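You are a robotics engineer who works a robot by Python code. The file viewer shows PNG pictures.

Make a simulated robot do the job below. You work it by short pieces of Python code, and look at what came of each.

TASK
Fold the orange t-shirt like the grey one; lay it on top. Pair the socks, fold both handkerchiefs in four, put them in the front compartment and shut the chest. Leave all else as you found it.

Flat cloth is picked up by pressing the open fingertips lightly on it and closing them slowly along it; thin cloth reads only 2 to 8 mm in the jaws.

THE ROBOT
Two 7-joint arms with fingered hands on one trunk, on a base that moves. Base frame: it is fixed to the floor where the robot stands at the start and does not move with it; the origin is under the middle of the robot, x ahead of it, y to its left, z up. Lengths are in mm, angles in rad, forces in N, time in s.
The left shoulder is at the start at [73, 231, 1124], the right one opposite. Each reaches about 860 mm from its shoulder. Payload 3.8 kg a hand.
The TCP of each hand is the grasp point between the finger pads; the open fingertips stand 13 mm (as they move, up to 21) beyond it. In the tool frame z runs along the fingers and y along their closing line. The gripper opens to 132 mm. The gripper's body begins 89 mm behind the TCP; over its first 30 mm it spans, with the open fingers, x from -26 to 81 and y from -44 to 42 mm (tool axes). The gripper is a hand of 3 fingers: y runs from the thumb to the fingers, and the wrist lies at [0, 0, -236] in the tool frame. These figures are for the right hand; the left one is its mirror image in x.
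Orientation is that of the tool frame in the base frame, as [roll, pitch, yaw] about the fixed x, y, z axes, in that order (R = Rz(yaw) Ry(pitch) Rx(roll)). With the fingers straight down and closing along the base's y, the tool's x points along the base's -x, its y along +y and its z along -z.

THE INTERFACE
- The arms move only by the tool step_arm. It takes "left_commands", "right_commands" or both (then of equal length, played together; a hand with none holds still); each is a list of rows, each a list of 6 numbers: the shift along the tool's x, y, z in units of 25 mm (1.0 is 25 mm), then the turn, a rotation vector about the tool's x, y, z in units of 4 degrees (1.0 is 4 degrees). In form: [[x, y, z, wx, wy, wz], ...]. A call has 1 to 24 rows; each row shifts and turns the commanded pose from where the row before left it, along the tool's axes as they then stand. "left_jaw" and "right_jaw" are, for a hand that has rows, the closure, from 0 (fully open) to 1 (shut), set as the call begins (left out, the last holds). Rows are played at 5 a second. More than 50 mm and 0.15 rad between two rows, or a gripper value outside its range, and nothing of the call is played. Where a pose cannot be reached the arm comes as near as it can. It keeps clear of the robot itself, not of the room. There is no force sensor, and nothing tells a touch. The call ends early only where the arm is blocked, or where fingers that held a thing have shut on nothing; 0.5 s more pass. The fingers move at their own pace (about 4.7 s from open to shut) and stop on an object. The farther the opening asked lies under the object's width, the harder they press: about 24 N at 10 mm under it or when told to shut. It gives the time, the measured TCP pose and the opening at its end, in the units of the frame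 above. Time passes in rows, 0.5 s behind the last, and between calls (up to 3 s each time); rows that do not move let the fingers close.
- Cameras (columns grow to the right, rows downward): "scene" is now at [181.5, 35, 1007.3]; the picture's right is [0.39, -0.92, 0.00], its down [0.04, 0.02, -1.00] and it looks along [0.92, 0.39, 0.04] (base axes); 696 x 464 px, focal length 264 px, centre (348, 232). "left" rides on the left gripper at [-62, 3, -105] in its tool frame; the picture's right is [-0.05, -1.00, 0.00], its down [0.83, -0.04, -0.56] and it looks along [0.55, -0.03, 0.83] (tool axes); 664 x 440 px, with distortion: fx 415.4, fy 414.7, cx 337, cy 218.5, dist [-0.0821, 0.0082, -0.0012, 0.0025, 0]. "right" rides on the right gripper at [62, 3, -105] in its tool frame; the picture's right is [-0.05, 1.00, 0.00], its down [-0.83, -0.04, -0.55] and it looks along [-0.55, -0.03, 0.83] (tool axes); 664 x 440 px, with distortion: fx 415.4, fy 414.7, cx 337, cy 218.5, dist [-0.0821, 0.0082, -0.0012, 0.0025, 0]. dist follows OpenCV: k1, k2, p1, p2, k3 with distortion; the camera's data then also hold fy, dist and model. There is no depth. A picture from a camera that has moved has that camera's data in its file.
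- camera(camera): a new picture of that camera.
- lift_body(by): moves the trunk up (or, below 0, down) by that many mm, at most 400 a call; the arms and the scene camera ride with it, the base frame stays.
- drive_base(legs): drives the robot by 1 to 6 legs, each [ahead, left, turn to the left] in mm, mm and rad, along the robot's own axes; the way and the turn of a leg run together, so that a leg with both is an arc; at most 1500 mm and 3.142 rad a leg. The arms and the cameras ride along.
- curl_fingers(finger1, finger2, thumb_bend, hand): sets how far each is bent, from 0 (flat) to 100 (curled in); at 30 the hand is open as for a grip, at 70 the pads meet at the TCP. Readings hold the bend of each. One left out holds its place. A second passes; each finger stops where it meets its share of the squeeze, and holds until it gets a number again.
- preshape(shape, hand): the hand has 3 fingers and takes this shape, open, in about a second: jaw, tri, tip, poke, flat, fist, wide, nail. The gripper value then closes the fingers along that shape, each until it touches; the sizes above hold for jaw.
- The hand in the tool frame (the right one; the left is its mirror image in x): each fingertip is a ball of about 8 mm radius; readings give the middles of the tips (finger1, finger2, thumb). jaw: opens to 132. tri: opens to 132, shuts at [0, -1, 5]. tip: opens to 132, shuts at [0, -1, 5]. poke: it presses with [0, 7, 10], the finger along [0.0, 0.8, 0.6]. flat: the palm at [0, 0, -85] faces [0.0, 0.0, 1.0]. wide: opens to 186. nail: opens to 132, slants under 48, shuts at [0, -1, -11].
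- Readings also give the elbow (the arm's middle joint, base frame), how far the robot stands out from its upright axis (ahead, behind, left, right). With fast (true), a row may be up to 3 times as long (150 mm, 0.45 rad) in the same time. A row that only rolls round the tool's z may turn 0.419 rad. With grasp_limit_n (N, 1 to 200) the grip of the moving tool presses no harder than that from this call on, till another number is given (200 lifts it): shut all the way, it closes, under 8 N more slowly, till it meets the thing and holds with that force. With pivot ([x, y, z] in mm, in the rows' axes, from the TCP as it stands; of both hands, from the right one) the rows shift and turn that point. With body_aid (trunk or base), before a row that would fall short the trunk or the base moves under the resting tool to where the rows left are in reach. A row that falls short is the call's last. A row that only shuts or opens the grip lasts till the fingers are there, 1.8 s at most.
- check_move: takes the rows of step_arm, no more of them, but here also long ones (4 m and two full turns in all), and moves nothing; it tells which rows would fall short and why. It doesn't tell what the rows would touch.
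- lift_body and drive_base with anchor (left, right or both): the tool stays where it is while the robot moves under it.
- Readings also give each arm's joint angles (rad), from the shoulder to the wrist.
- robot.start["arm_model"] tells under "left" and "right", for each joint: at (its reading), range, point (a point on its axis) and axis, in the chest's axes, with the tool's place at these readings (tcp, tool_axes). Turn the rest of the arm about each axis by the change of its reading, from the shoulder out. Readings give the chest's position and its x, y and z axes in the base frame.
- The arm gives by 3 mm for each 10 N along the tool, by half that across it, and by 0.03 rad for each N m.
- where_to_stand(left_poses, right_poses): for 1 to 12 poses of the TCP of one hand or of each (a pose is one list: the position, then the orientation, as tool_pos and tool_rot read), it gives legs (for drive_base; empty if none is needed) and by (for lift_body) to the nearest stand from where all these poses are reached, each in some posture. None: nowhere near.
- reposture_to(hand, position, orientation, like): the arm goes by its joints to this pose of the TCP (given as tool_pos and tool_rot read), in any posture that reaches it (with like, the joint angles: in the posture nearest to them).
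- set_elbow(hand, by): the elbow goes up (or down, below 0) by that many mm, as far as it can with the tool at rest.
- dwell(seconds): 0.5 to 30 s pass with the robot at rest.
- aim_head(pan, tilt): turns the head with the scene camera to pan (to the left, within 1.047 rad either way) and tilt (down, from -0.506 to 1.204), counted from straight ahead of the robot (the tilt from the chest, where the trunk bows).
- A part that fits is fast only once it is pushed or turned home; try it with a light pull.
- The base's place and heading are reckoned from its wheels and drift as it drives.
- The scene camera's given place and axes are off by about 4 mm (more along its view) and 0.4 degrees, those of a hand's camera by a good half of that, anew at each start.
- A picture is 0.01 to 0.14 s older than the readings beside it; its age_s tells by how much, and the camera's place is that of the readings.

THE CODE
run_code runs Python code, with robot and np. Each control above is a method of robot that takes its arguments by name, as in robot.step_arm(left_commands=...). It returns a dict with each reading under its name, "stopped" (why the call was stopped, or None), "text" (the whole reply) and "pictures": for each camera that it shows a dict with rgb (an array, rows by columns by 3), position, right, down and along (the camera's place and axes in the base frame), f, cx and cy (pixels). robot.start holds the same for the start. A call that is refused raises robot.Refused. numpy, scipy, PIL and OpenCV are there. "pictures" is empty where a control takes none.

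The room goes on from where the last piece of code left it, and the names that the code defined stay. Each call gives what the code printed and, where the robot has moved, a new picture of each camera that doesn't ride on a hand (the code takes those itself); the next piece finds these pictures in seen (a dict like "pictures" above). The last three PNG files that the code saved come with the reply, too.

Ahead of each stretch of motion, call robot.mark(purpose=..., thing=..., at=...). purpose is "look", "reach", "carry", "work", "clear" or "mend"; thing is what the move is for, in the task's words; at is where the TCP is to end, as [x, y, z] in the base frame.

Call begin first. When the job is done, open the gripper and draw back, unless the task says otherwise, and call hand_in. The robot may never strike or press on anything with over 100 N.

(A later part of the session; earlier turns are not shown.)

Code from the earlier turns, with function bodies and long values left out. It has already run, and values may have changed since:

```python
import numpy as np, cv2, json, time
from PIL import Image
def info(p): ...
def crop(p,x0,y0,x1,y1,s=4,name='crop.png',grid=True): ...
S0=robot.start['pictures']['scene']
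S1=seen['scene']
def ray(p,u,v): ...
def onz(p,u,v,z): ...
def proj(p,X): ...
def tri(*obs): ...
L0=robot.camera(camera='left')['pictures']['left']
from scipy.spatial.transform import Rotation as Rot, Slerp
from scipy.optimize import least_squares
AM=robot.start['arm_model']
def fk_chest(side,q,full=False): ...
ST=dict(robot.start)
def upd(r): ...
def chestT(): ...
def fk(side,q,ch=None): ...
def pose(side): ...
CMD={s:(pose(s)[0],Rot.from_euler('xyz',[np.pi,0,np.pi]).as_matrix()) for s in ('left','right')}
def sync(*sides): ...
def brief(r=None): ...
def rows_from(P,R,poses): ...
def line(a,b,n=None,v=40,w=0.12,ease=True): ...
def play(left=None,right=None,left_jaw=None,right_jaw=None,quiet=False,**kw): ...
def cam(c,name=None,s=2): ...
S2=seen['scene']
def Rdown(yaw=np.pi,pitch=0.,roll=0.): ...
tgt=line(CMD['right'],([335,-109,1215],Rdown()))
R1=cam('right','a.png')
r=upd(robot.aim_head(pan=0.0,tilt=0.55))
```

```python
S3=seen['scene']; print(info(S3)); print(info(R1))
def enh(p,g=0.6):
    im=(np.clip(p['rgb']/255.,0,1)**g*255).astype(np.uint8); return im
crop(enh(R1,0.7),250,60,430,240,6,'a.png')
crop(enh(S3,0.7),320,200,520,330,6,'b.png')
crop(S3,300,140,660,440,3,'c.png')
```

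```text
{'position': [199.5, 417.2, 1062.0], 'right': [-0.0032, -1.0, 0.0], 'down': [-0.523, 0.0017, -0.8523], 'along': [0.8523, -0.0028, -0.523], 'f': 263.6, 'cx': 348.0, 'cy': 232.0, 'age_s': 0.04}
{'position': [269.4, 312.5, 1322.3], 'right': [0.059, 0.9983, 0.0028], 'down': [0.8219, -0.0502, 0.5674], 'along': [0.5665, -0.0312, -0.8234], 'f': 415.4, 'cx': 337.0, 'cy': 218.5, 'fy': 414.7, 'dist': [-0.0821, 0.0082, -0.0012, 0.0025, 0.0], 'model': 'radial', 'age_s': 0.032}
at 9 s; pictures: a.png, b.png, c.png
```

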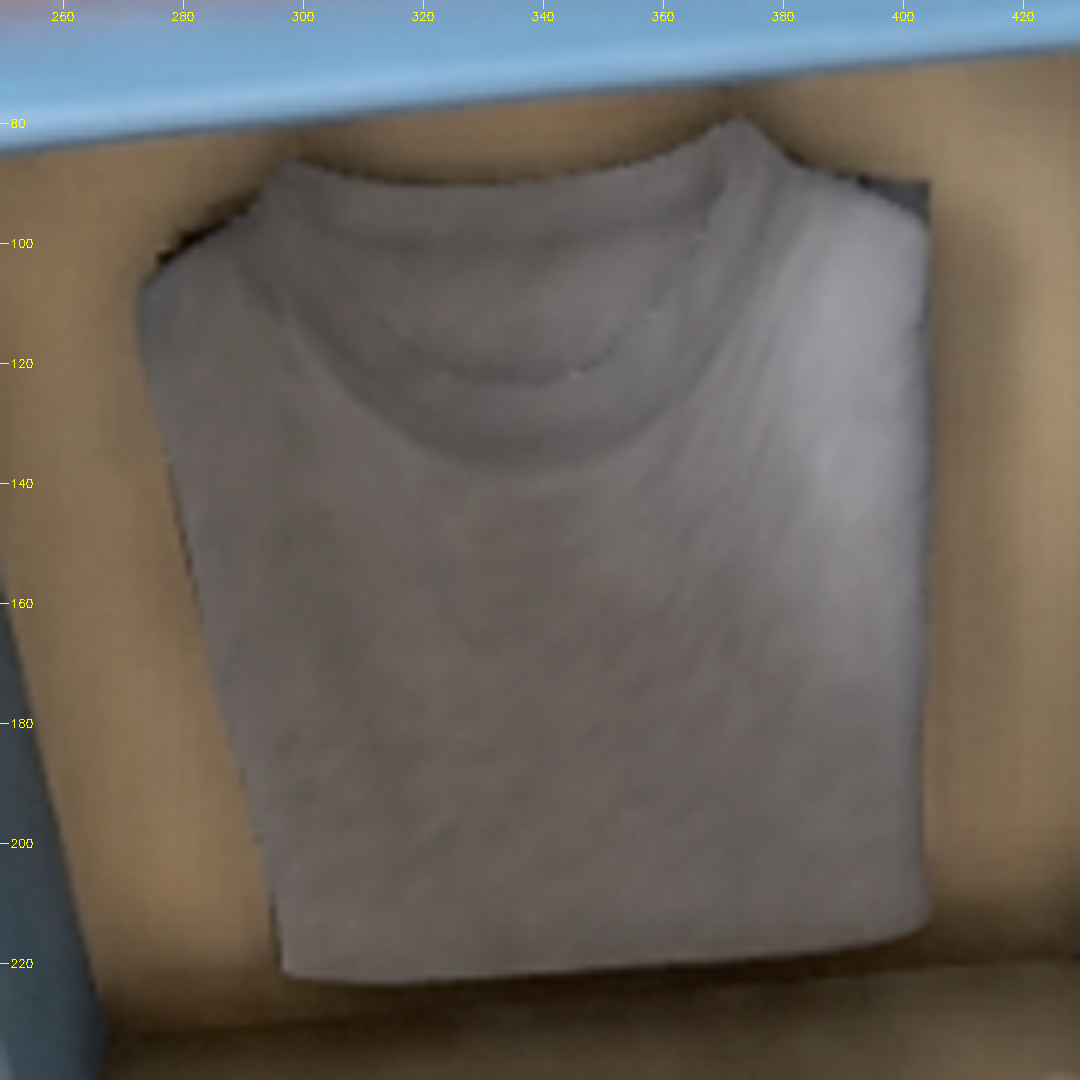

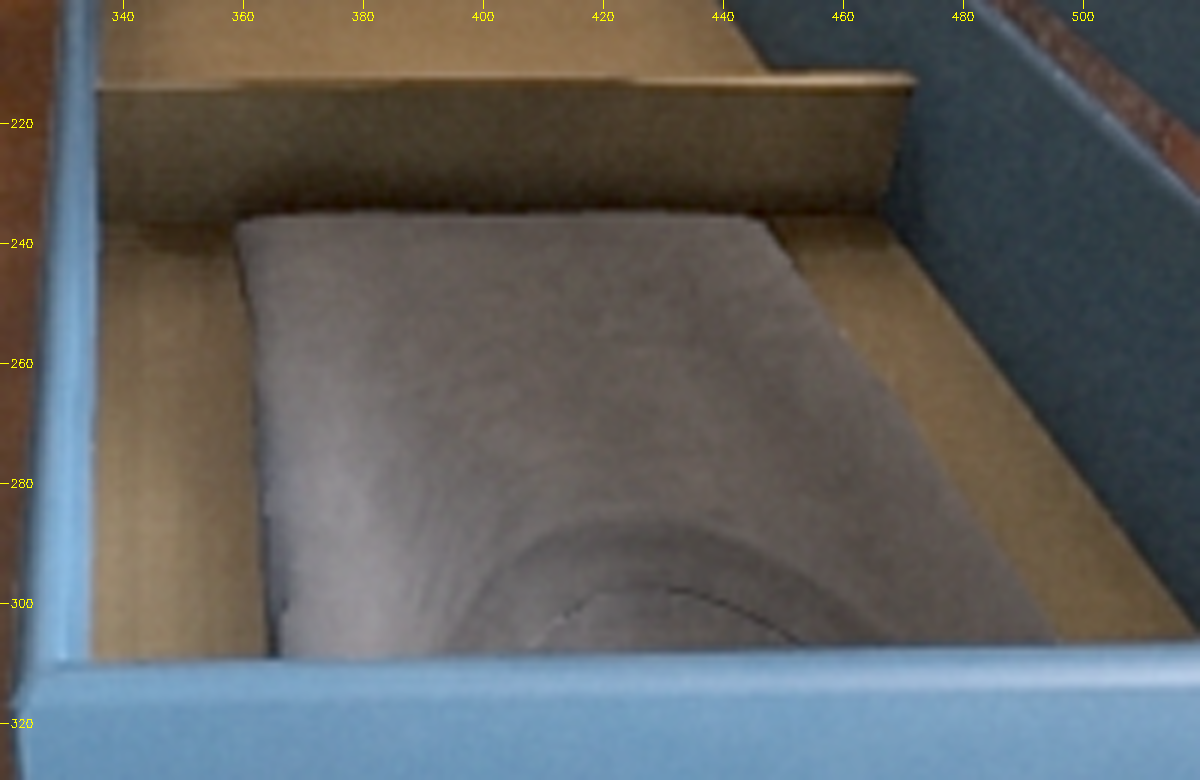

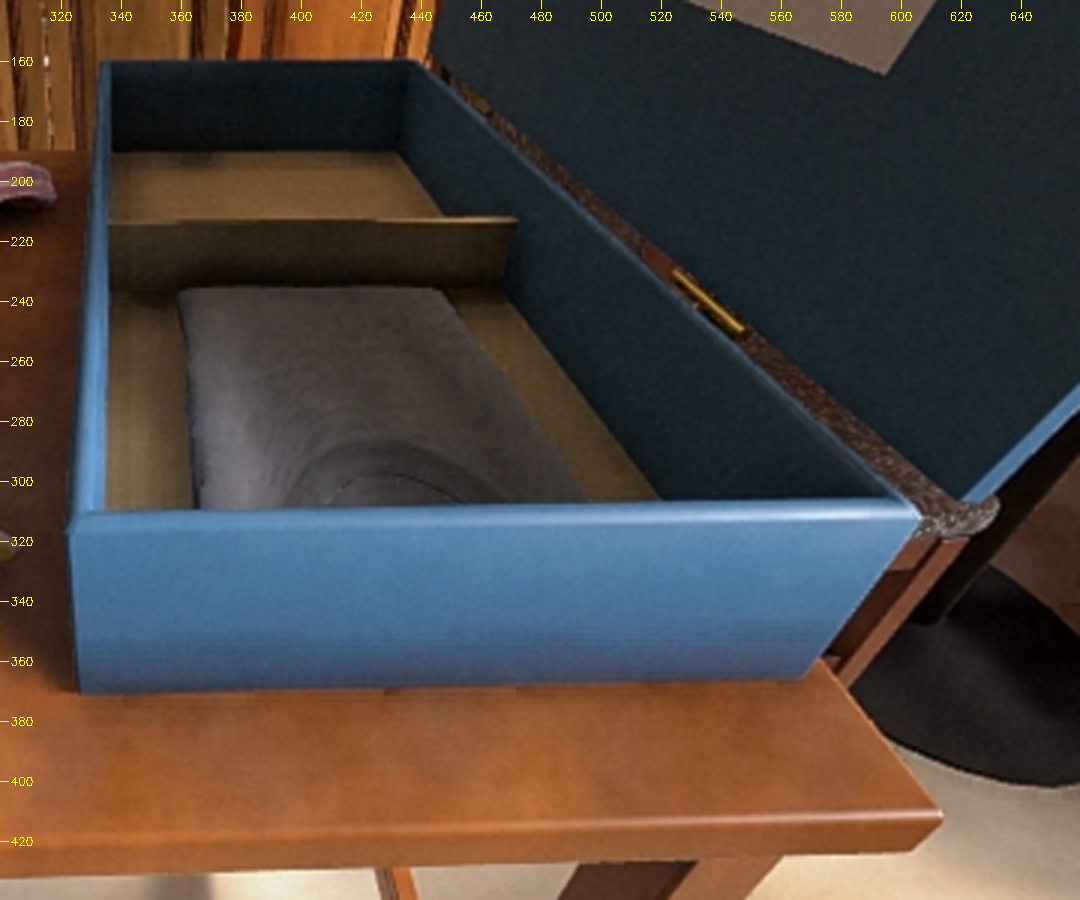

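```python
T={
'near-left top':[(S3,322.5,314),(R1,460.5,57),(S2,286,305)],
'near-left bottom':[(S3,325.5,370),(R1,444,41),(S2,288,351)],
'near-right top':[(S3,606,310),(R1,206,84),(S2,445,407)],
'near-right bottom':[(S3,567,365),(R1,223,62)],
'far-left top':[(S3,333,160),(R1,439,356),(S2,433,243)],
'far-right top':[(S3,439,159.5),(R1,283,366)],
'div left top':[(S3,336,213.5),(R1,435,240),(S2,384,278)],
'div right top':[(S3,471,212.5),(R1,264,253)],
'div left bot':[(S3,336,236.5),(R1,431,219)],
'div right bot':[(S3,467,235.5),(R1,266,232)],
'far floor right':[(S3,432,190),(R1,289,328)],
'table corner':[(S3,613,410),(R1,206,22)],
'grey far-left':[(S3,359.5,237),(R1,404,213)],
'grey far-right':[(S3,446,236),(R1,297,221)],
'grey collar bottom':[(S3,428,297),(R1,336,123)],
'lid near bottom':[(S3,620,307),(R1,195,85)],
'label':[(S3,595,164),(R1,184,225)],
'label2':[(S3,478,122),(R1,246,388)],
}
for k,v in T.items(): print(k,tri(*v))
for z in (780,790): print(z,[onz(R1,*q,z) for q in [(298,86),(373,79),(404,91),(272,109),(297,221),(404,213)]])
```

```text
near-left top (array([386.1, 443.1, 849.5]), [0.6, 0.4, 0.3])
near-left bottom (array([386.2, 445.4, 753.3]), [2.6, 2.3, 0.9])
near-right top (array([393.3, 153.4, 851.6]), [5.8, 5.5, 0.3])
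near-right bottom (array([392.8, 150.9, 754.3]), [4.9, 4.9])
far-left top (array([917.2, 457.1, 849.7]), [3.1, 6.9, 5.1])
far-right top (array([907.1, 173.5, 858.4]), [4.0, 4.0])
div left top (array([663.5, 440.6, 818. ]), [2.3, 1.8, 3.8])
div right top (array([670.6, 172.7, 820.3]), [3.8, 3.8])
div left bot (array([659.1, 442. , 769.8]), [1.7, 1.7])
div right bot (array([668.9, 168.8, 767. ]), [3.9, 3.9])
far floor right (array([904.7, 177.8, 771.3]), [3.4, 3.4])
table corner (array([340.9, 140.4, 757.6]), [4.5, 4.5])
grey far-left (array([634.4, 395.1, 784.6]), [2.0, 2.0])
grey far-right (array([637.5, 226.2, 785.5]), [3.4, 3.4])
grey collar bottom (array([484.5, 298.4, 774. ]), [1.8, 1.8])
lid near bottom (array([392.2, 142.1, 856.4]), [5.4, 5.4])
label (array([505.3, 133.6, 970. ]), [6.3, 6.3])
label2 (array([803.4, 142.6, 969.4]), [5.6, 5.6])
780 [array([428.9, 253.3, 780. ]), array([425.8, 351.4, 780. ]), array([443.9, 392. , 780. ]), array([457.7, 214.8, 780. ]), array([643.5, 228. , 780. ]), array([638.4, 397.8, 780. ])]
790 [array([426. , 254.4, 790. ]), array([422.9, 350.7, 790. ]), array([440.7, 390.5, 790. ]), array([454.3, 216.6, 790. ]), array([636.6, 229.6, 790. ]), array([631.6, 396.2, 790. ])]
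at 9 s; pictures: none, as the robot has not moved
```

```python
robot.mark(purpose="look", thing="orange t-shirt", at=[333,990,1218])
r=upd(robot.drive_base(legs=[[0,680,0]])); sync(); brief(r)
R2=cam('right','a.png'); S4=cam('scene','b.png')
```

```text
t 15.5 stop None base [6.4, 1091.0, -0.03] chest [-8.3, 1095.9, 1181.6] bow 7.7 travel [-479.0, 2.0] head [0.002, 0.55]
  left [ 366.3 1350.1 1286.6] [-3.135, 0.0, 3.114] w 131.8 q [2.267, 1.408, -1.349, 1.698, -0.92, 2.005, -0.637] elb [196.9, 1552.0, 1380.1] err [0. 0. 0.] 0.0
  right [ 336.5  975.7 1218.2] [3.138, 0.014, 3.107] w 131.8 q [1.984, 1.011, -0.979, 1.885, 2.129, -1.899, -0.096] elb [273.9, 704.1, 1342.0] err [0. 0. 0.] 0.0
at 16 s; pictures: scene, a.png, b.png
```

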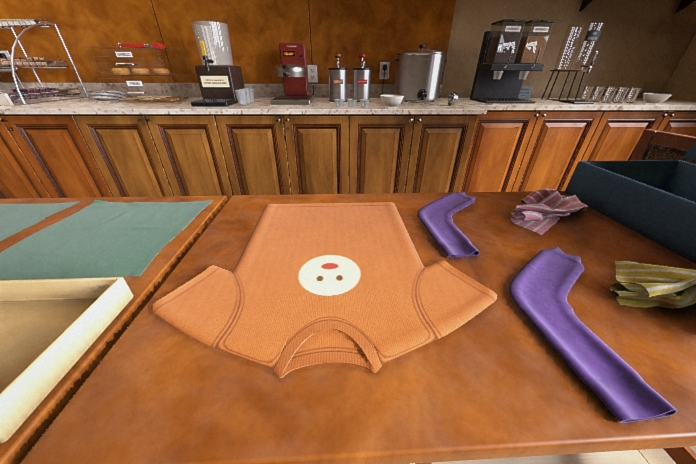

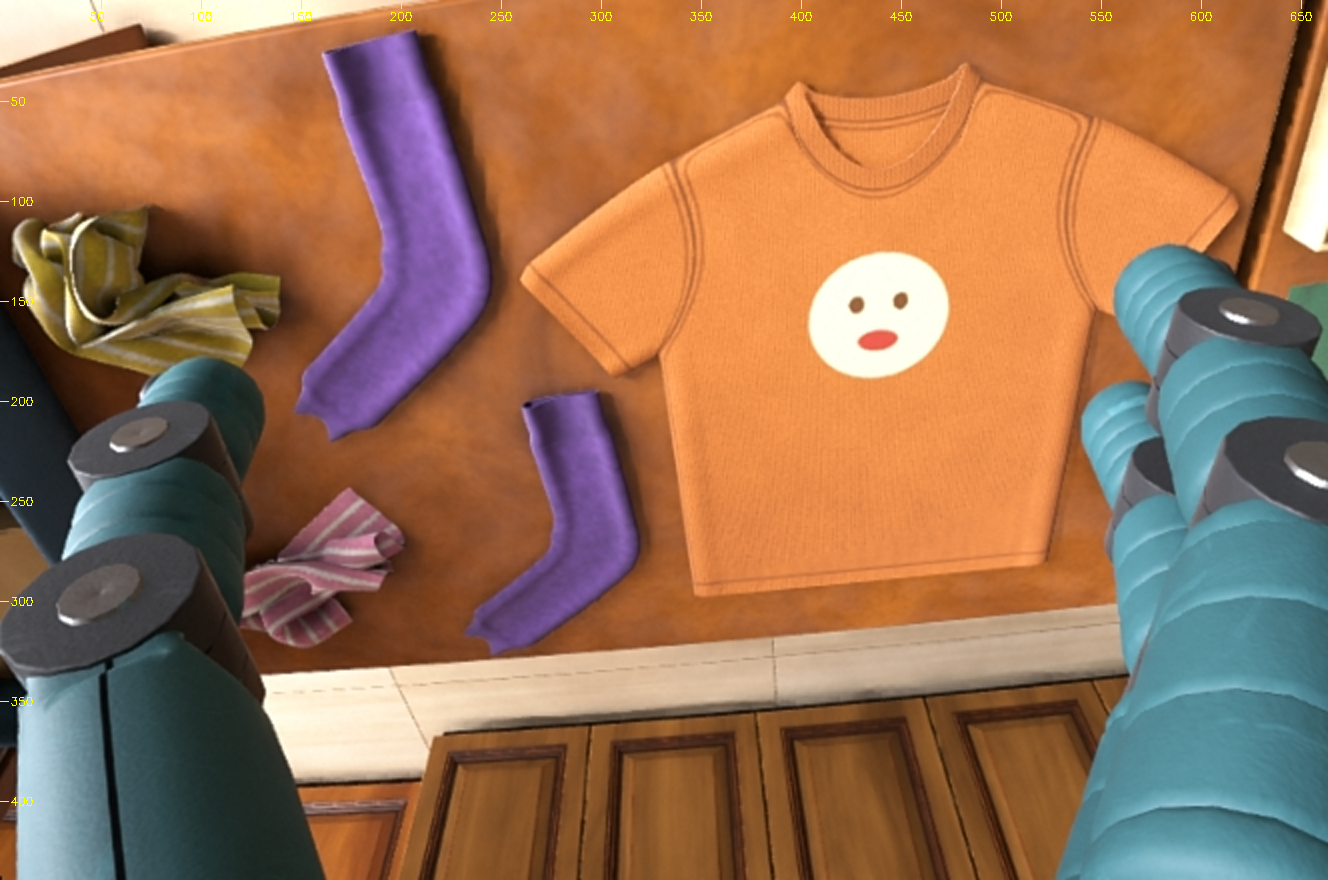

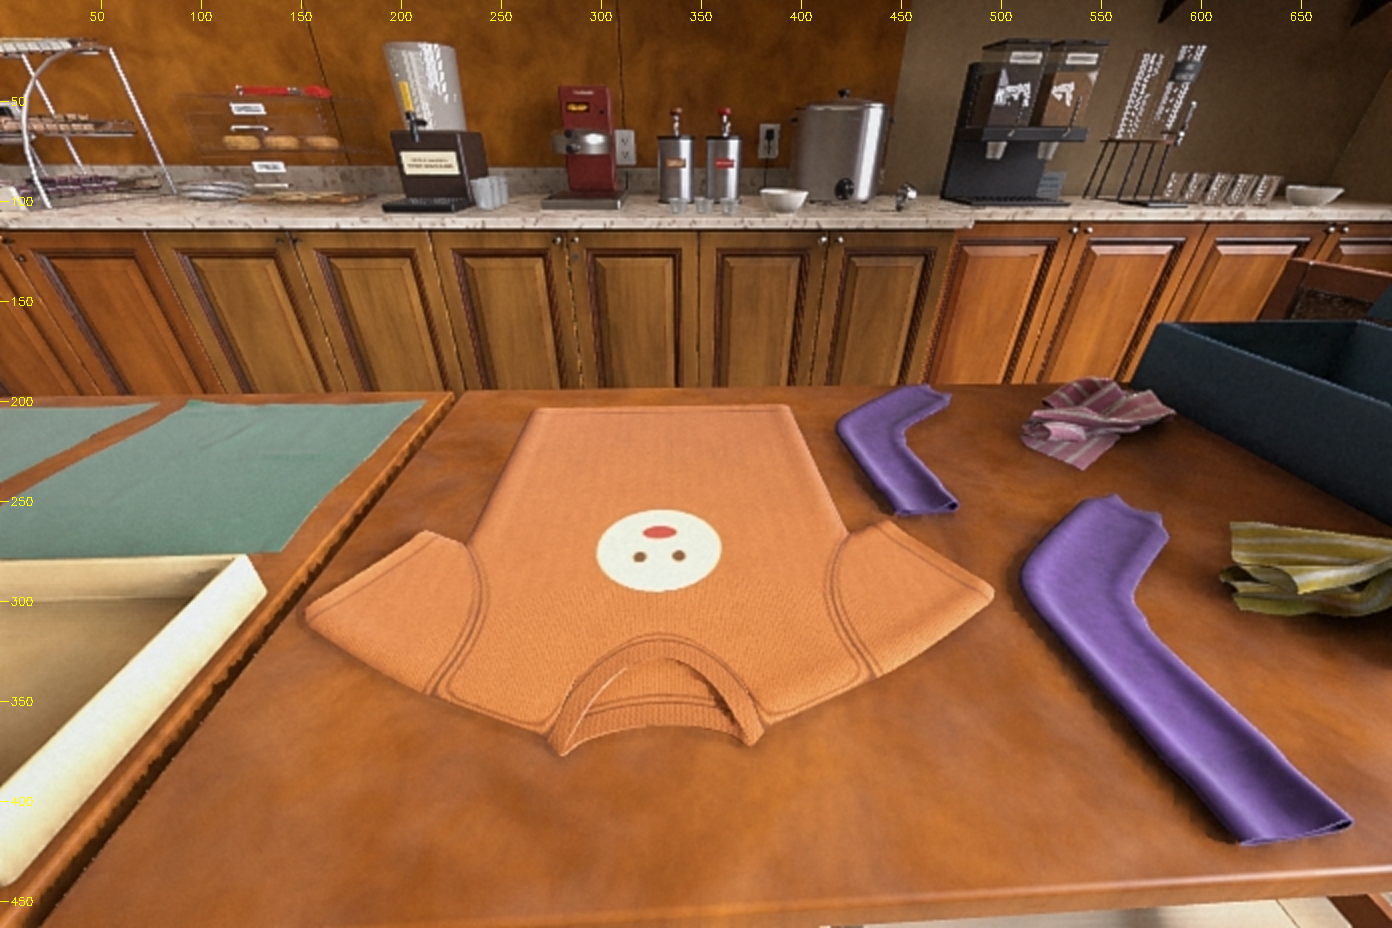

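```python
def ortho(p,x0,x1,y0,y1,z,res=1.0,name=None,step=50,marks=None,gamma=None):
    # picture: up = +x, left = +y
    xs=np.arange(x1,x0,-res); ys=np.arange(y1,y0,-res)
    Y,X=np.meshgrid(ys,xs); P=np.stack([X.ravel(),Y.ravel(),np.full(X.size,z)],1)
    uv,dep=proj(p,P)
    c=(P-p['position']); bad=(dep<=1)|(np.hypot(c@p['right'],c@p['down'])/np.maximum(dep,1)>(1.4 if 'dist' in p else 9))
    uv[bad]=-10
    src=p['rgb'] if gamma is None else enh(p,gamma)
    im=cv2.remap(src,uv[:,0].reshape(X.shape).astype(np.float32),uv[:,1].reshape(X.shape).astype(np.float32),cv2.INTER_CUBIC)
    if name:
        g=im.copy(); ov=g.copy()
        for x in range(int(np.ceil(x0/step))*step,int(x1),step):
            r_=int((x1-x)/res); cv2.line(ov,(0,r_),(g.shape[1],r_),(255,255,255),1)
        for y in range(int(np.ceil(y0/step))*step,int(y1),step):
            c_=int((y1-y)/res); cv2.line(ov,(c_,0),(c_,g.shape[0]),(255,255,255),1)
        g=cv2.addWeighted(ov,0.25,g,0.75,0)
        for x in range(int(np.ceil(x0/step))*step,int(x1),step):
            cv2.putText(g,str(x),(2,int((x1-x)/res)+4),cv2.FONT_HERSHEY_SIMPLEX,0.42,(255,255,0),1)
        for y in range(int(np.ceil(y0/step))*step,int(y1),step):
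            cv2.putText(g,str(y),(int((y1-y)/res)-16,12),cv2.FONT_HERSHEY_SIMPLEX,0.42,(255,255,0),1)
        for m in (marks or []):
            cv2.drawMarker(g,(int((y1-m[1])/res),int((x1-m[0])/res)),(0,255,255),cv2.MARKER_CROSS,12,1)
        Image.fromarray(g).save(name)
    return im
T={'eye1':[(S4,319.5,278),(R2,449.5,149.5)],'eye2':[(S4,339,277),(R2,427.5,152)],'mouth':[(S4,329.5,265.5),(R2,438.5,169.5)],
'hemL':[(S4,267,203.5),(R2,522,282)],'hemR':[(S4,394,202),(R2,347,298)],'slvR':[(S4,496.5,296),(R2,260,139)],'slvL':[(S4,152,307),(R2,619,102)],
'collarL':[(S4,281,377),(R2,482,31)],'collarR':[(S4,375,372),(R2,399,41)],'cuff':[(S4,676,411),(R2,161,26)]}
for k,v in T.items(): print(k,tri(*v))
ortho(R2,300,1000,400,1500,760,0.8,'a.png'); ortho(S4,300,1000,400,2000,760,1.1,'b.png');
```

```text
eye1 (array([ 550.5, 1126.8,  759.4]), [0.1, 0.1])
eye2 (array([ 551.4, 1093.7,  760. ]), [0.2, 0.2])
mouth (array([ 581.5, 1111. ,  761.5]), [0.4, 0.4])
hemL (array([ 822.2, 1275.6,  772.7]), [0.3, 0.3])
hemR (array([835. , 950.6, 767.6]), [2.5, 2.5])
slvR (array([507.1, 845.8, 755.8]), [4.6, 4.6])
slvL (array([ 493.7, 1371.2,  759. ]), [2.5, 2.5])
collarL (array([ 388.5, 1163.8,  746. ]), [0.4, 0.4])
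collarR (array([ 391.1, 1052.1,  749.1]), [2.3, 2.3])
cuff (array([335.8, 750.2, 763.7]), [5.8, 5.8])
at 16 s; pictures: a.png, b.png
```

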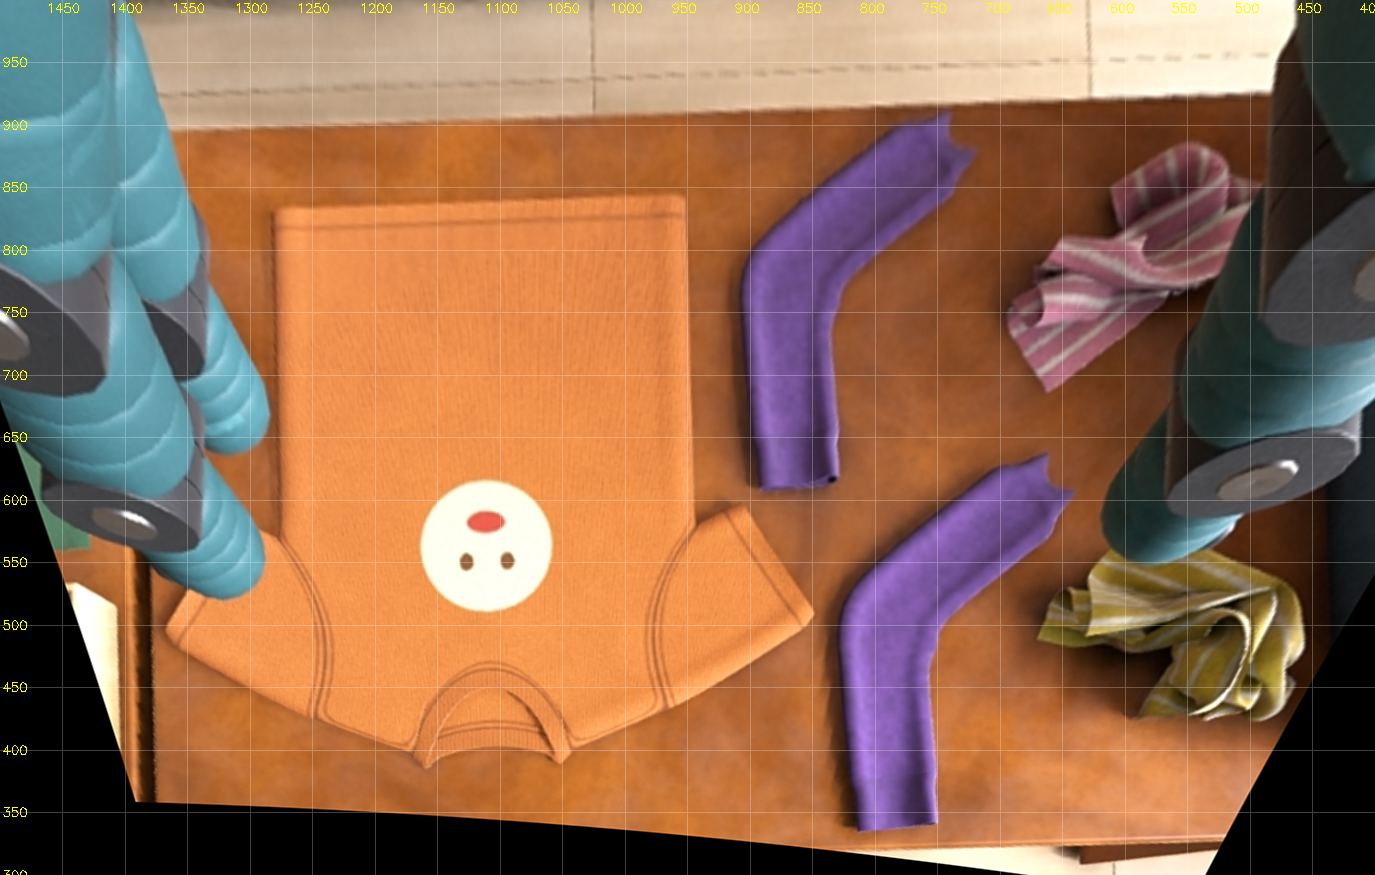

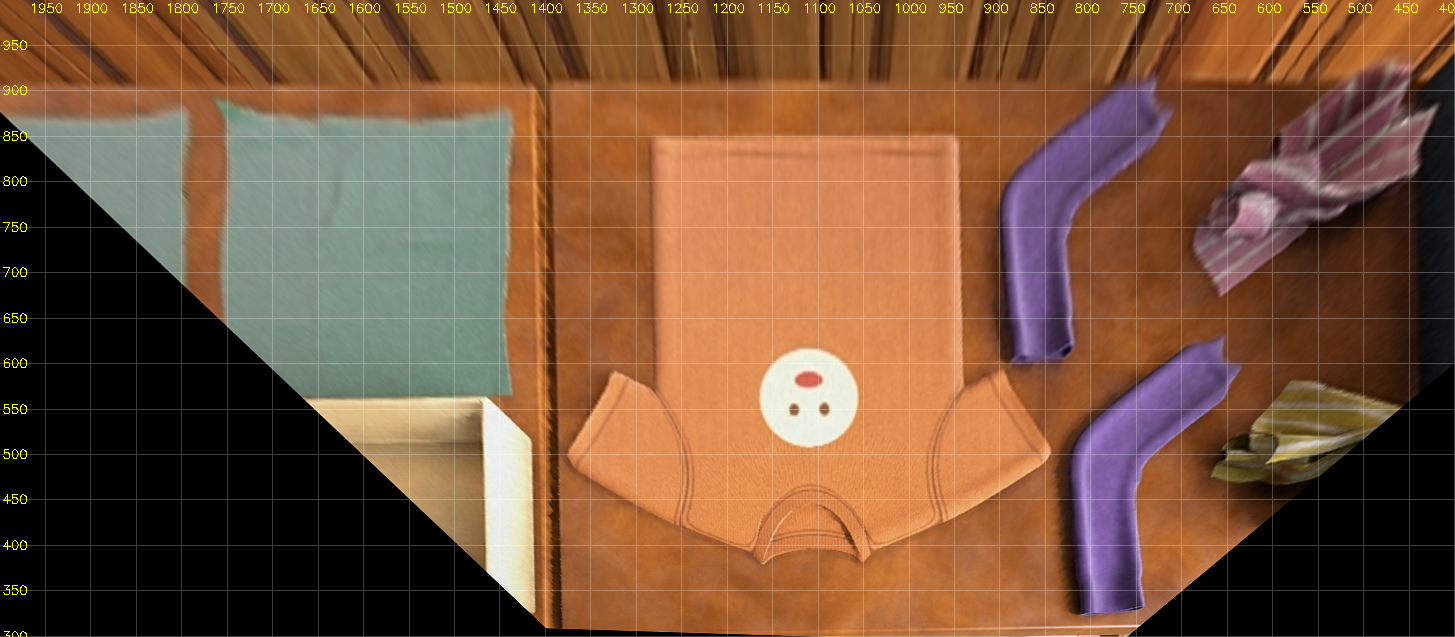

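```python
o,d=ray(L0,408,122); print('knee',o+d*(88-o[1])/d[1]); o,d=ray(L0,408,102); print('knee front',o+d*(88-o[1])/d[1])
print(ST['stands out'])
def P6(P,R): return list(map(float,np.r_[P,Rot.from_matrix(R).as_euler('xyz')]))
for x in (700,760,830,870):
    r=robot.where_to_stand(right_poses=[P6([x,960,765],Rdown())],left_poses=[P6([x,1260,765],Rdown())]); print(x,r['text'])
r=robot.where_to_stand(right_poses=[P6([860,1460,765],Rdown())],left_poses=[P6([860,1740,765],Rdown())]); print(r['text'])
```

```text
knee [ 89.   88.  428.8]
knee front [123.6  88.  394.9]
[440.0, 280.0, 540.0, 450.0]
700 legs: [[150.0, -75.0, 0.0]]
by: -200.0
760 legs: [[225.0, -75.0, 0.0]]
by: -100.0
830 legs: [[300.0, -75.0, 0.0]]
by: -100.0
870 legs: [[300.0, -75.0, 0.0]]
by: -100.0
legs: [[1125.0, 600.0, 0.0]]
by: 0.0
at 16 s; pictures: scene
```

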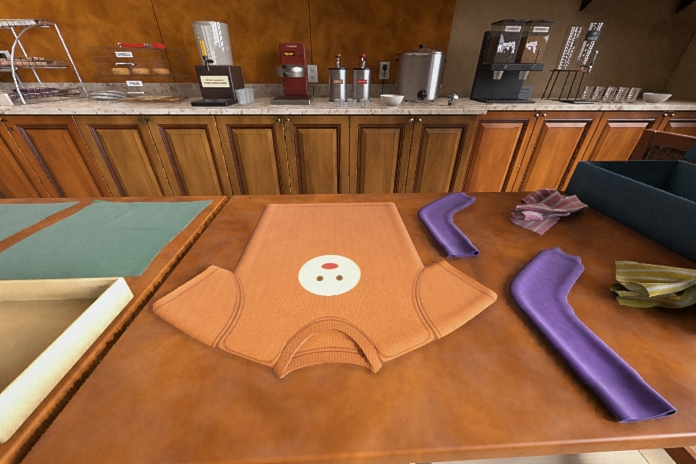

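```python
L1=cam('left','a.png'); print(info(L1))
def ik(side,P,R,q0,ch=None,w=0.002):
    lo,hi=np.array(AM[side]['range']).T; q0=np.clip(q0,lo+1e-3,hi-1e-3)
    def f(q):
        p,r,_=fk(side,q,ch); return np.r_[(p-P)/100,Rot.from_matrix(R.T@r).as_rotvec(),w*(q-q0)]
    s=least_squares(f,q0,bounds=(lo,hi),max_nfev=60); e=f(s.x)
    return s.x,float(np.linalg.norm(e[:3])*100),float(np.linalg.norm(e[3:6]))
ch0=(np.array([34.1,0,1099.]),np.array([[0.9132, 0.0, -0.4074], [0.0, 1.0, 0.0], [0.4074, 0.0, 0.9132]]).T)
np.set_printoptions(precision=2,suppress=True)
for x in (250,350,450,550,600,650,700):
    for y in (-230,-100,50):
        q,e,er=ik('right',np.array([x,y,765.]),Rdown(),np.array(robot.start['right_joint angles']),ch0)
        print(x,y,q,round(e,1),round(er,2),fk('right',q,ch0)[2][3].round())
```

```text
{'position': [428.6, 1351.8, 1391.1], 'right': [0.0239, -0.9997, 0.0079], 'down': [-0.8315, -0.0155, 0.5554], 'along': [-0.5551, -0.0199, -0.8316], 'f': 415.4, 'cx': 337.0, 'cy': 218.5, 'fy': 414.7, 'dist': [-0.0821, 0.0082, -0.0012, 0.0025, 0.0], 'model': 'radial', 'age_s': 0.021}
250 -230 [ 2.37  1.13 -2.57  2.51  1.3  -0.67  0.1 ] 7.5 0.17 [ 326. -406. 1233.]
250 -100 [ 2.66  0.29 -2.5   2.51  0.69 -0.38  1.43] 0.0 0.0 [ 335. -131. 1286.]
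250 50 [ 1.94  0.37 -1.63  2.15  1.34 -1.31  0.65] 0.0 0.0 [ 401. -195. 1084.]
350 -230 [ 1.76  1.4  -1.71  2.37  1.3  -1.14 -0.16] 0.0 0.0 [ 279. -489. 1132.]
350 -100 [ 1.82  0.96 -1.64  2.26  1.33 -1.25  0.17] 0.0 0.0 [ 369. -381. 1102.]
350 50 [ 1.97  0.48 -1.65  1.91  1.46 -1.23  0.3 ] 0.0 0.0 [ 404. -226. 1103.]
450 -230 [ 1.82  1.27 -1.7   2.01  1.5  -1.12 -0.43] 0.0 0.0 [ 311. -460. 1132.]
450 -100 [ 1.89  0.92 -1.67  1.91  1.5  -1.18 -0.16] 0.0 0.0 [ 376. -366. 1115.]
450 50 [ 1.99  0.48 -1.67  1.58  1.6  -1.2  -0.06] 0.0 0.0 [ 404. -225. 1108.]
550 -230 [ 1.83  1.09 -1.66  1.57  1.65 -1.16 -0.72] 0.0 0.0 [ 348. -417. 1117.]
550 -100 [ 1.9   0.8  -1.67  1.47  1.66 -1.19 -0.5 ] 0.0 0.0 [ 390. -329. 1109.]
550 50 [ 1.98  0.37 -1.67  1.1   1.74 -1.24 -0.45] 0.0 0.0 [ 401. -192. 1095.]
600 -230 [ 1.81  0.98 -1.62  1.3   1.7  -1.21 -0.87] 0.0 0.0 [ 366. -387. 1102.]
600 -100 [ 1.9   0.69 -1.65  1.19  1.72 -1.23 -0.69] 0.0 0.0 [ 398. -298. 1097.]
600 50 [ 1.96  0.23 -1.66  0.71  1.81 -1.29 -0.7 ] 0.0 0.0 [ 392. -151. 1077.]
650 -230 [ 1.81  0.81 -1.59  0.94  1.75 -1.27 -1.07] 0.0 0.0 [ 385. -342. 1084.]
650 -100 [ 1.89  0.53 -1.65  0.79  1.8  -1.28 -0.93] 0.0 0.0 [ 403. -248. 1081.]
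650 50 [ 1.92  0.02 -1.54  0.19  1.75 -1.3  -1.01] 3.6 0.08 [ 366.  -92. 1052.]
700 -230 [ 1.8   0.46 -1.41  0.19  1.68 -1.37 -1.46] 0.9 0.02 [ 399. -233. 1051.]
700 -100 [ 1.86  0.26 -1.46  0.19  1.69 -1.32 -1.25] 3.2 0.07 [ 392. -167. 1051.]
700 50 [ 1.91  0.05 -1.51  0.19  1.69 -1.13 -1.03] 11.5 0.25 [ 370. -102. 1049.]
at 16 s; pictures: a.png
```

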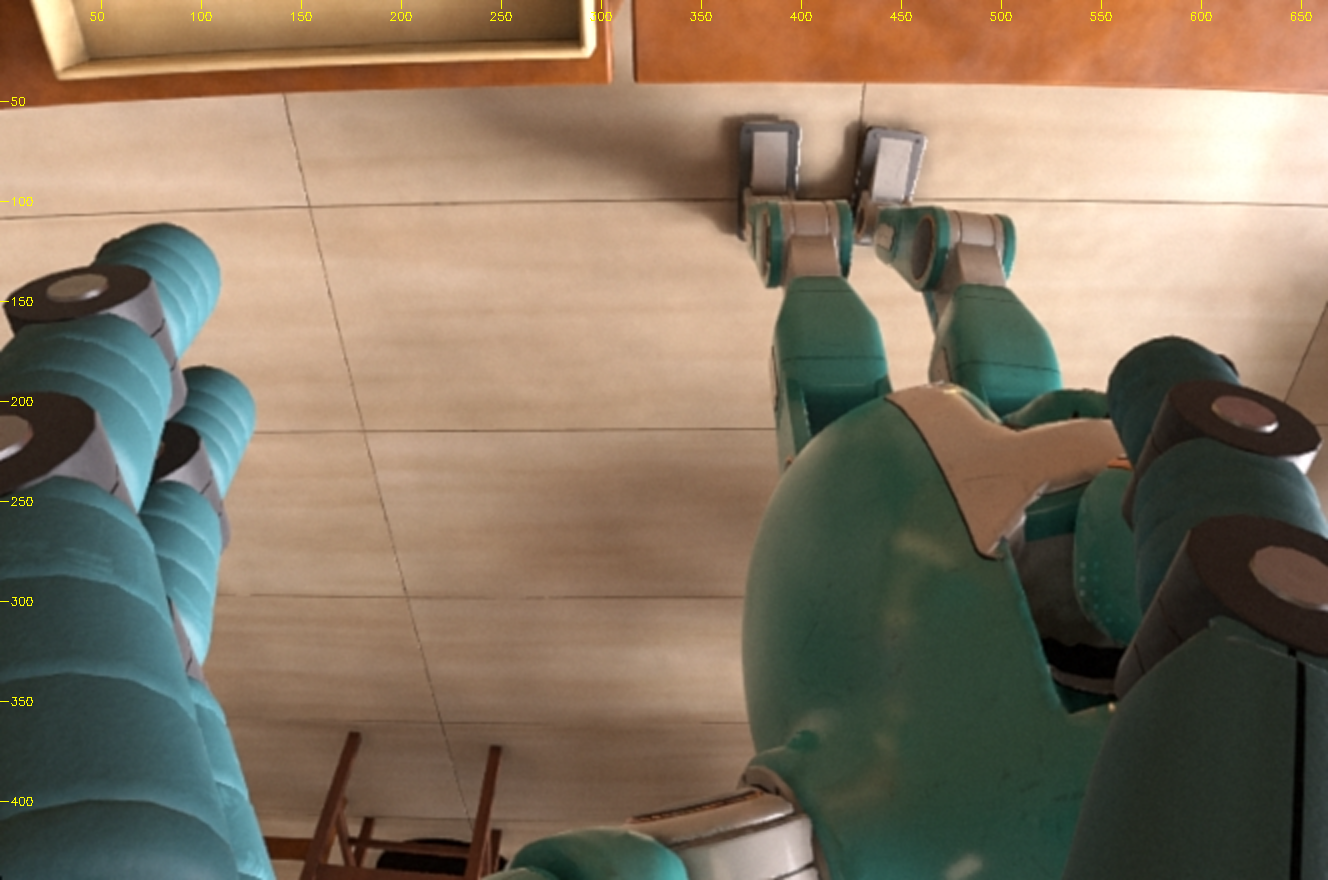

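```python
t0=time.time()
for x,y in ((900,1110),(950,1110),(1000,1110),(800,1600),(830,1650),(860,1680),(860,1950),(800,1950)):
    r=robot.where_to_stand(right_poses=[P6([x,y-140,765],Rdown())],left_poses=[P6([x,y+140,765],Rdown())]); print(x,y,r['text'].replace('\n',' '))
for x,y in ((780,300),(850,300)):
    r=robot.where_to_stand(right_poses=[P6([x,y,800],Rdown())]); print(x,y,r['text'].replace('\n',' '))
print(time.time()-t0)
print('leg feet',onz(S2,188,398,0),onz(S2,146,315,0))
crop(S2,110,200,330,420,5,'a.png')
```

```text
900 1110 legs: [[300.0, -75.0, 0.0]] by: -100.0
950 1110 legs: [[1200.0, 0.0, 0.0]] by: 0.0
1000 1110 legs: [[1200.0, 75.0, 0.0]] by: 0.0
800 1600 legs: [[1125.0, 600.0, 0.0]] by: 0.0
830 1650 legs: [[1125.0, 600.0, 0.0]] by: 0.0
860 1680 legs: [[1125.0, 600.0, 0.0]] by: 0.0
860 1950 legs: [[1125.0, 675.0, 0.0]] by: 0.0
800 1950 legs: [[225.0, 825.0, 0.0]] by: -100.0
780 300 legs: [[300.0, -300.0, 0.0]] by: -100.0
850 300 legs: [[300.0, -450.0, 0.0]] by: -100.0
2.812234878540039
leg feet [ 338.47 1344.83    0.  ] [ 310.81 2378.24    0.  ]
at 16 s; pictures: scene, a.png
```

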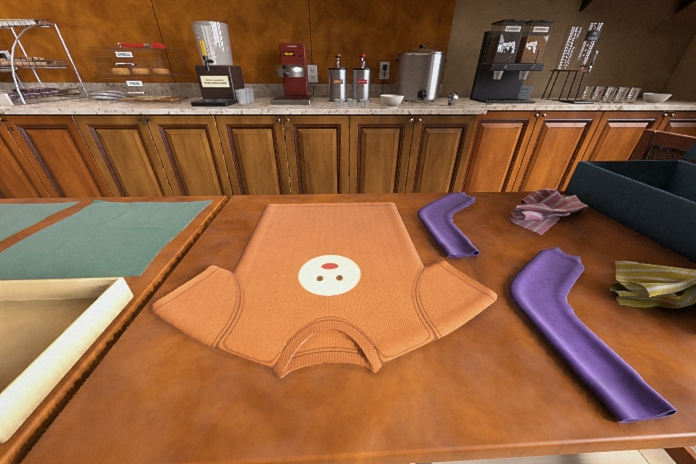

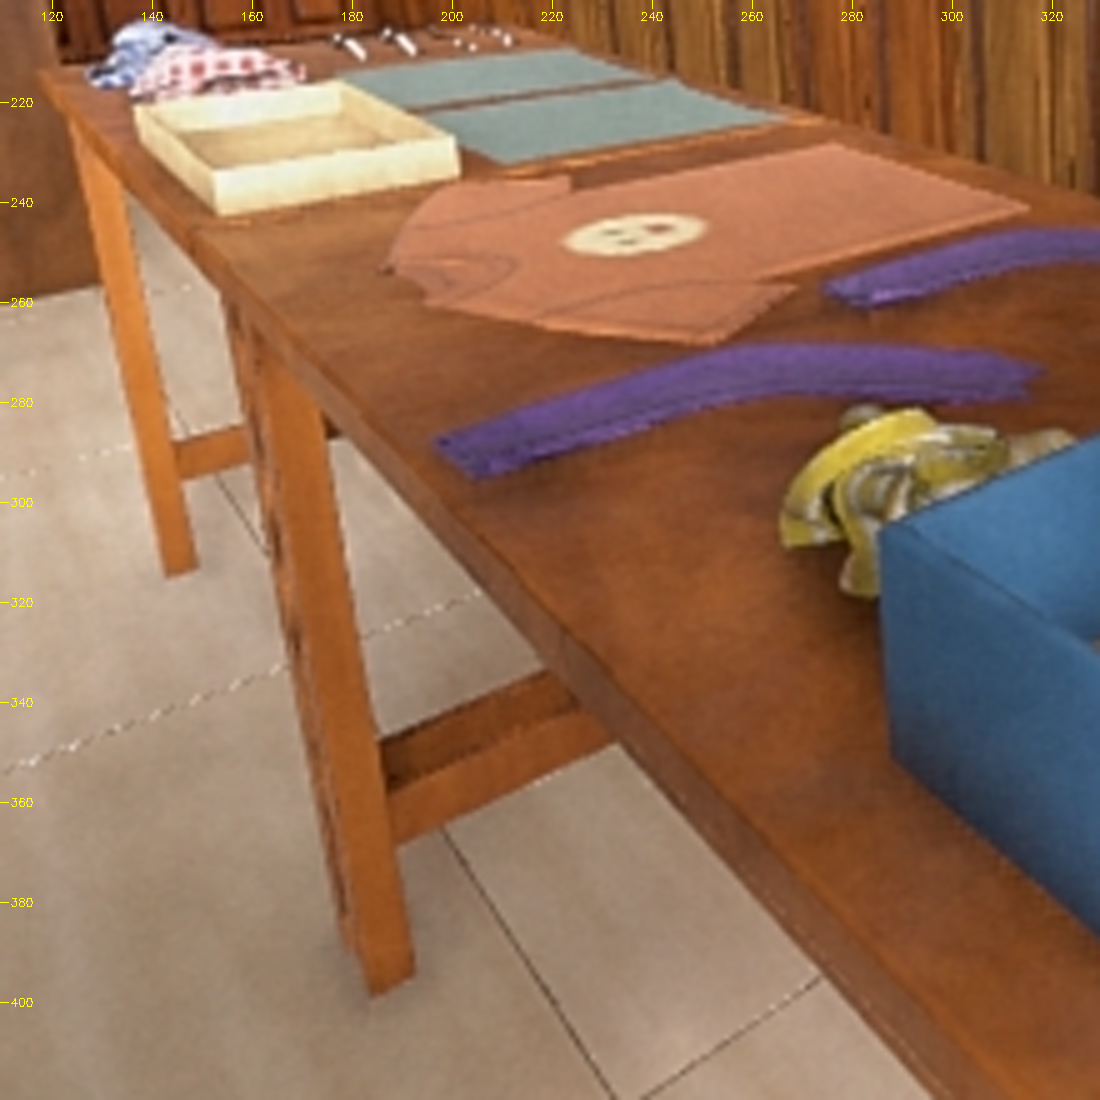

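```python
def goto_base(x,y,h=0.,**kw):
    bx,by,bh=ST['robot x, y, heading']; d=np.array([x-bx,y-by]); dh=(h-bh+np.pi)%(2*np.pi)-np.pi
    a=bh+dh/2; k=1 if abs(dh)<1e-3 else (dh/2)/np.sin(dh/2)
    leg=[float(k*(np.cos(a)*d[0]+np.sin(a)*d[1])),float(k*(-np.sin(a)*d[0]+np.cos(a)*d[1])),float(dh)]
    r=upd(robot.drive_base(legs=[leg],**kw)); sync(); brief(r); return r
robot.mark(purpose="reach", thing="orange t-shirt", at=[440,1000,1138])
goto_base(100,1112,0.)
r=upd(robot.lift_body(by=-85)); sync(); brief(r)
r=upd(robot.aim_head(pan=0.0,tilt=0.55)); print(ST['head pan, tilt'])
S5=cam('scene'); print(info(S5)); R3=cam('right','a.png'); L3=cam('left','b.png')
```

```text
t 17.2 stop None base [98.6, 1116.6, -0.001] chest [84.0, 1115.1, 1181.7] bow 7.6 travel [-479.0, 2.0] head [0.002, 0.55]
  left [ 450.4 1379.5 1287.6] [-3.134, 0.002, 3.141] w 131.8 q [2.267, 1.408, -1.349, 1.698, -0.92, 2.005, -0.637] elb [276.1, 1576.9, 1380.1] err [0. 0. 0.] 0.0
  right [ 431.7 1005.  1218.6] [3.138, 0.016, 3.136] w 131.8 q [1.984, 1.011, -0.979, 1.885, 2.129, -1.899, -0.096] elb [377.9, 732.0, 1342.1] err [0. 0. 0.] 0.0
t 18.9 stop None base [98.8, 1116.6, -0.001] chest [135.8, 1115.1, 1095.3] bow 24.5 travel [-394.0, 87.0] head [0.002, 0.55]
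  left [ 451.  1379.6 1203.6] [-3.136, 0.003, -3.141] w 131.8 q [2.857, 1.545, -1.59, 1.84, -0.812, 2.012, -0.548] elb [297.0, 1591.0, 1293.0] err [0. 0. 0.] 0.0
  right [ 432.6 1005.2 1134.8] [3.137, 0.017, 3.134] w 131.8 q [2.201, 1.018, -0.763, 2.018, 2.206, -2.012, 0.164] elb [447.8, 742.9, 1226.9] err [0. 0. 0.] 0.0
[0.002, 0.55]
{'position': [289.2, 1114.8, 948.0], 'right': [-0.0023, -1.0, 0.0], 'down': [-0.5231, 0.0012, -0.8523], 'along': [0.8523, -0.002, -0.5231], 'f': 263.6, 'cx': 348.0, 'cy': 232.0, 'age_s': 0.031}
at 20 s; pictures: scene, a.png, b.png
```

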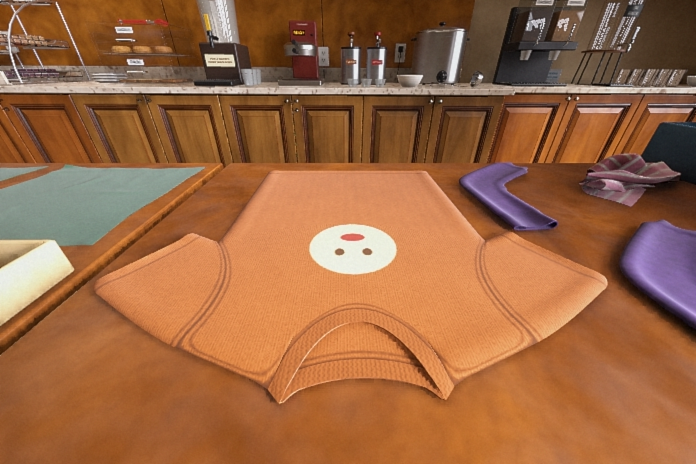

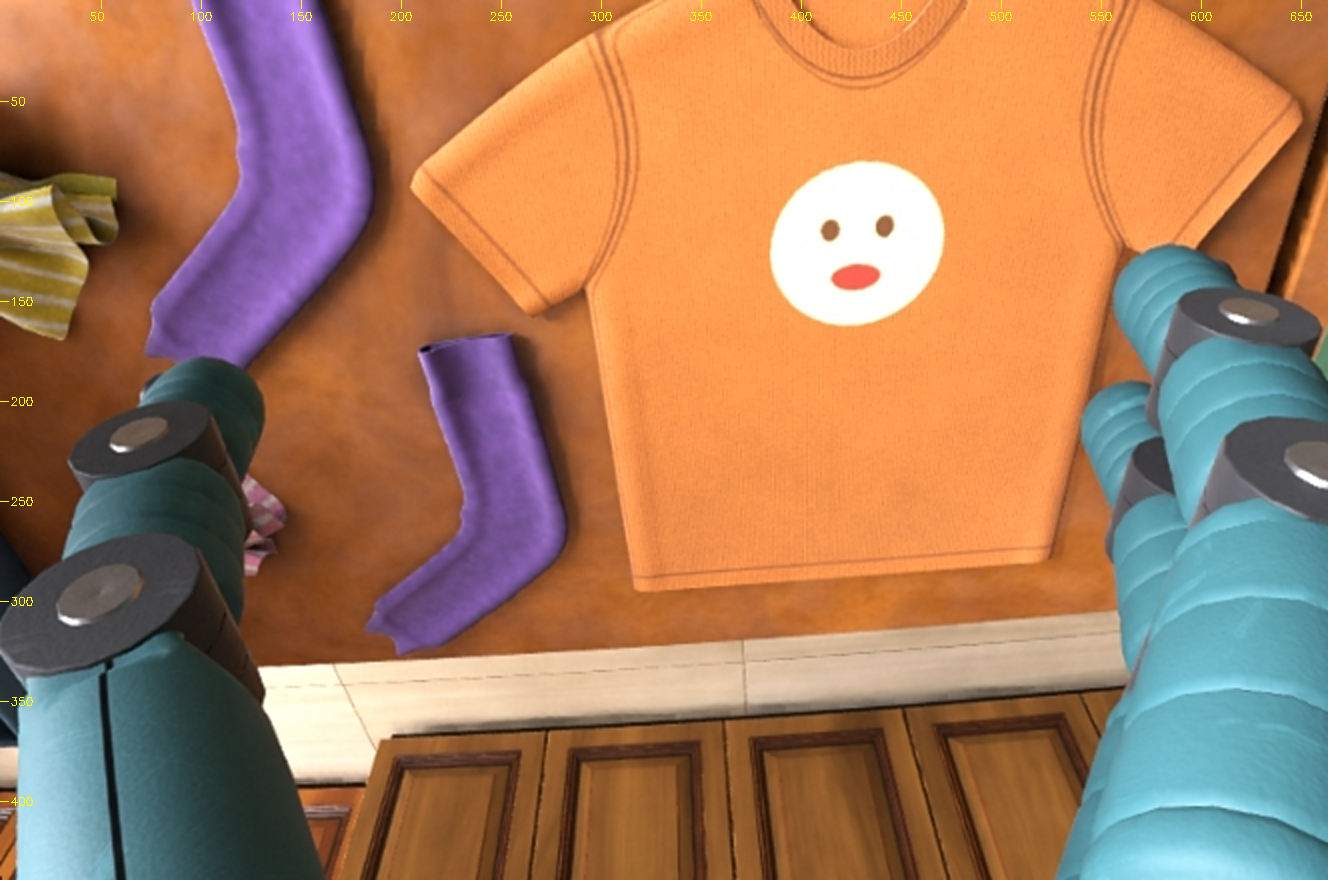

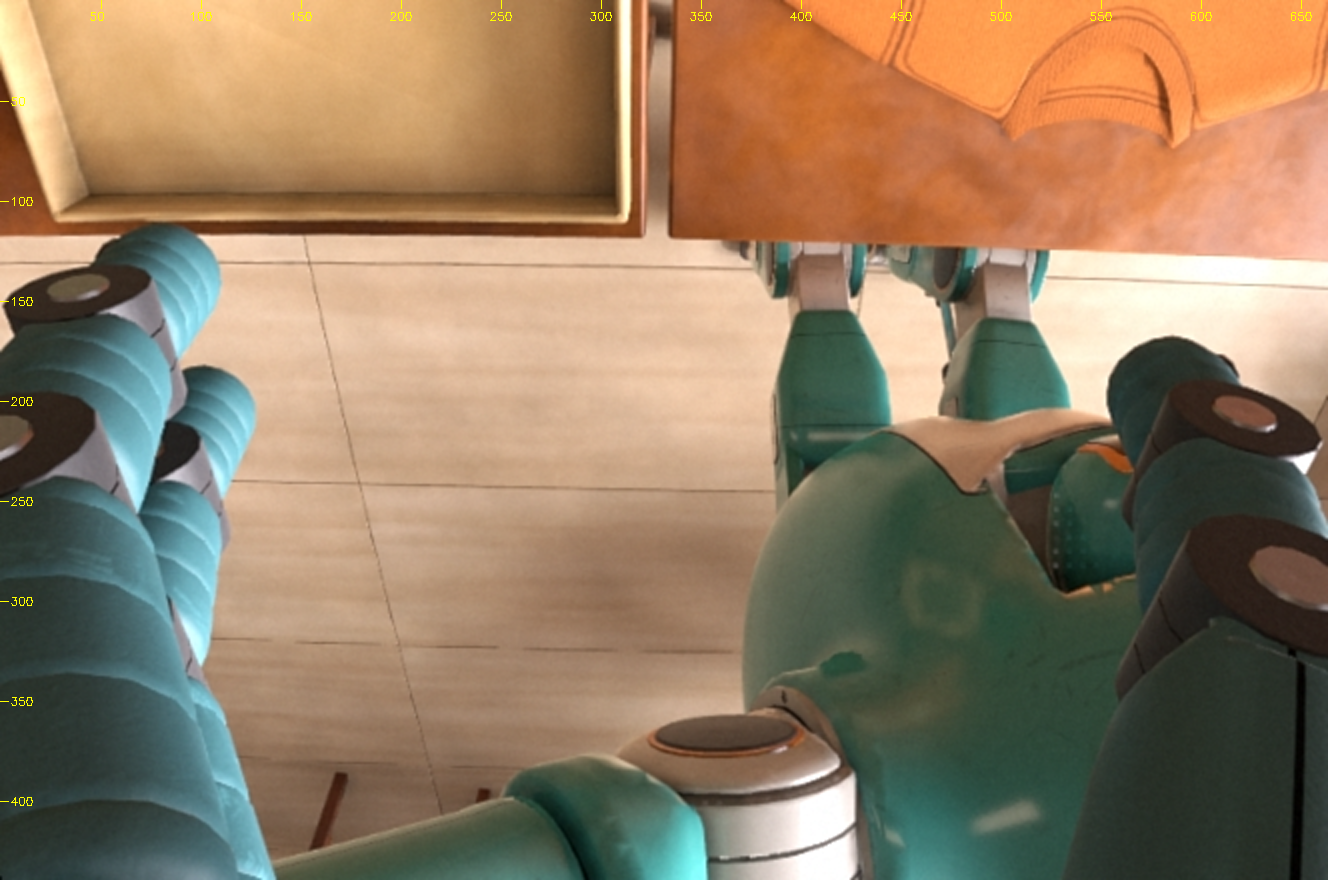

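```python
T={'eye1':[(S5,339.5,251.5),(R3,442,112.5)],'eye2':[(S5,367.5,251.5),(R3,414.5,114.5)],'mouth':[(S5,352.5,237),(R3,427.5,138)],
'hemL':[(S5,273,171),(R3,524,279)],'hemR':[(S5,426,170.5),(R3,317,295)],'slvR':[(S5,607,283),(R3,205,91)],'slvL':[(S5,94,289),(R3,651,57)],
'collarL':[(S5,281,403),(L3,506,70)],'collarR':[(S5,446,399),(L3,587,74)],'seamL':[(S5,178,347),(L3,444,32)],'seamR':[(S5,535,343),(R3,298,16),(L3,660,45)]}
for k,v in T.items(): print(k,tri(*v))
print('table corner',onz(L3,335,118,755),onz(L3,664,130,755))
ortho(S5,300,950,800,1420,762,0.7,'a.png'); ortho(R3,300,950,800,1420,762,0.7,'b.png'); ortho(L3,280,500,900,1500,762,0.7,'c.png');
```

```text
eye1 (array([ 550.93, 1125.62,  759.95]), [1.1, 1.1])
eye2 (array([ 551.36, 1092.06,  759.95]), [1.8, 1.8])
mouth (array([ 582.55, 1109.59,  760.84]), [1.5, 1.5])
hemL (array([ 821.06, 1271.75,  771.09]), [3.0, 3.0])
hemR (array([836.32, 950.05, 766.82]), [2.8, 2.8])
slvR (array([503.45, 843.78, 756.15]), [6.4, 6.4])
slvL (array([ 493.86, 1375.68,  753.16]), [3.2, 3.2])
collarL (array([ 387.4 , 1155.92,  753.07]), [6.9, 6.9])
collarR (array([ 392.04, 1037.79,  743.79]), [5.4, 5.4])
seamL (array([ 428.28, 1247.53,  757.24]), [7.2, 7.2])
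seamR (array([435.76, 958.07, 753.78]), [6.7, 7.3, 8.8])
table corner [ 313.42 1372.16  755.  ] [326.31 889.1  755.  ]
at 20 s; pictures: a.png, b.png, c.png
```

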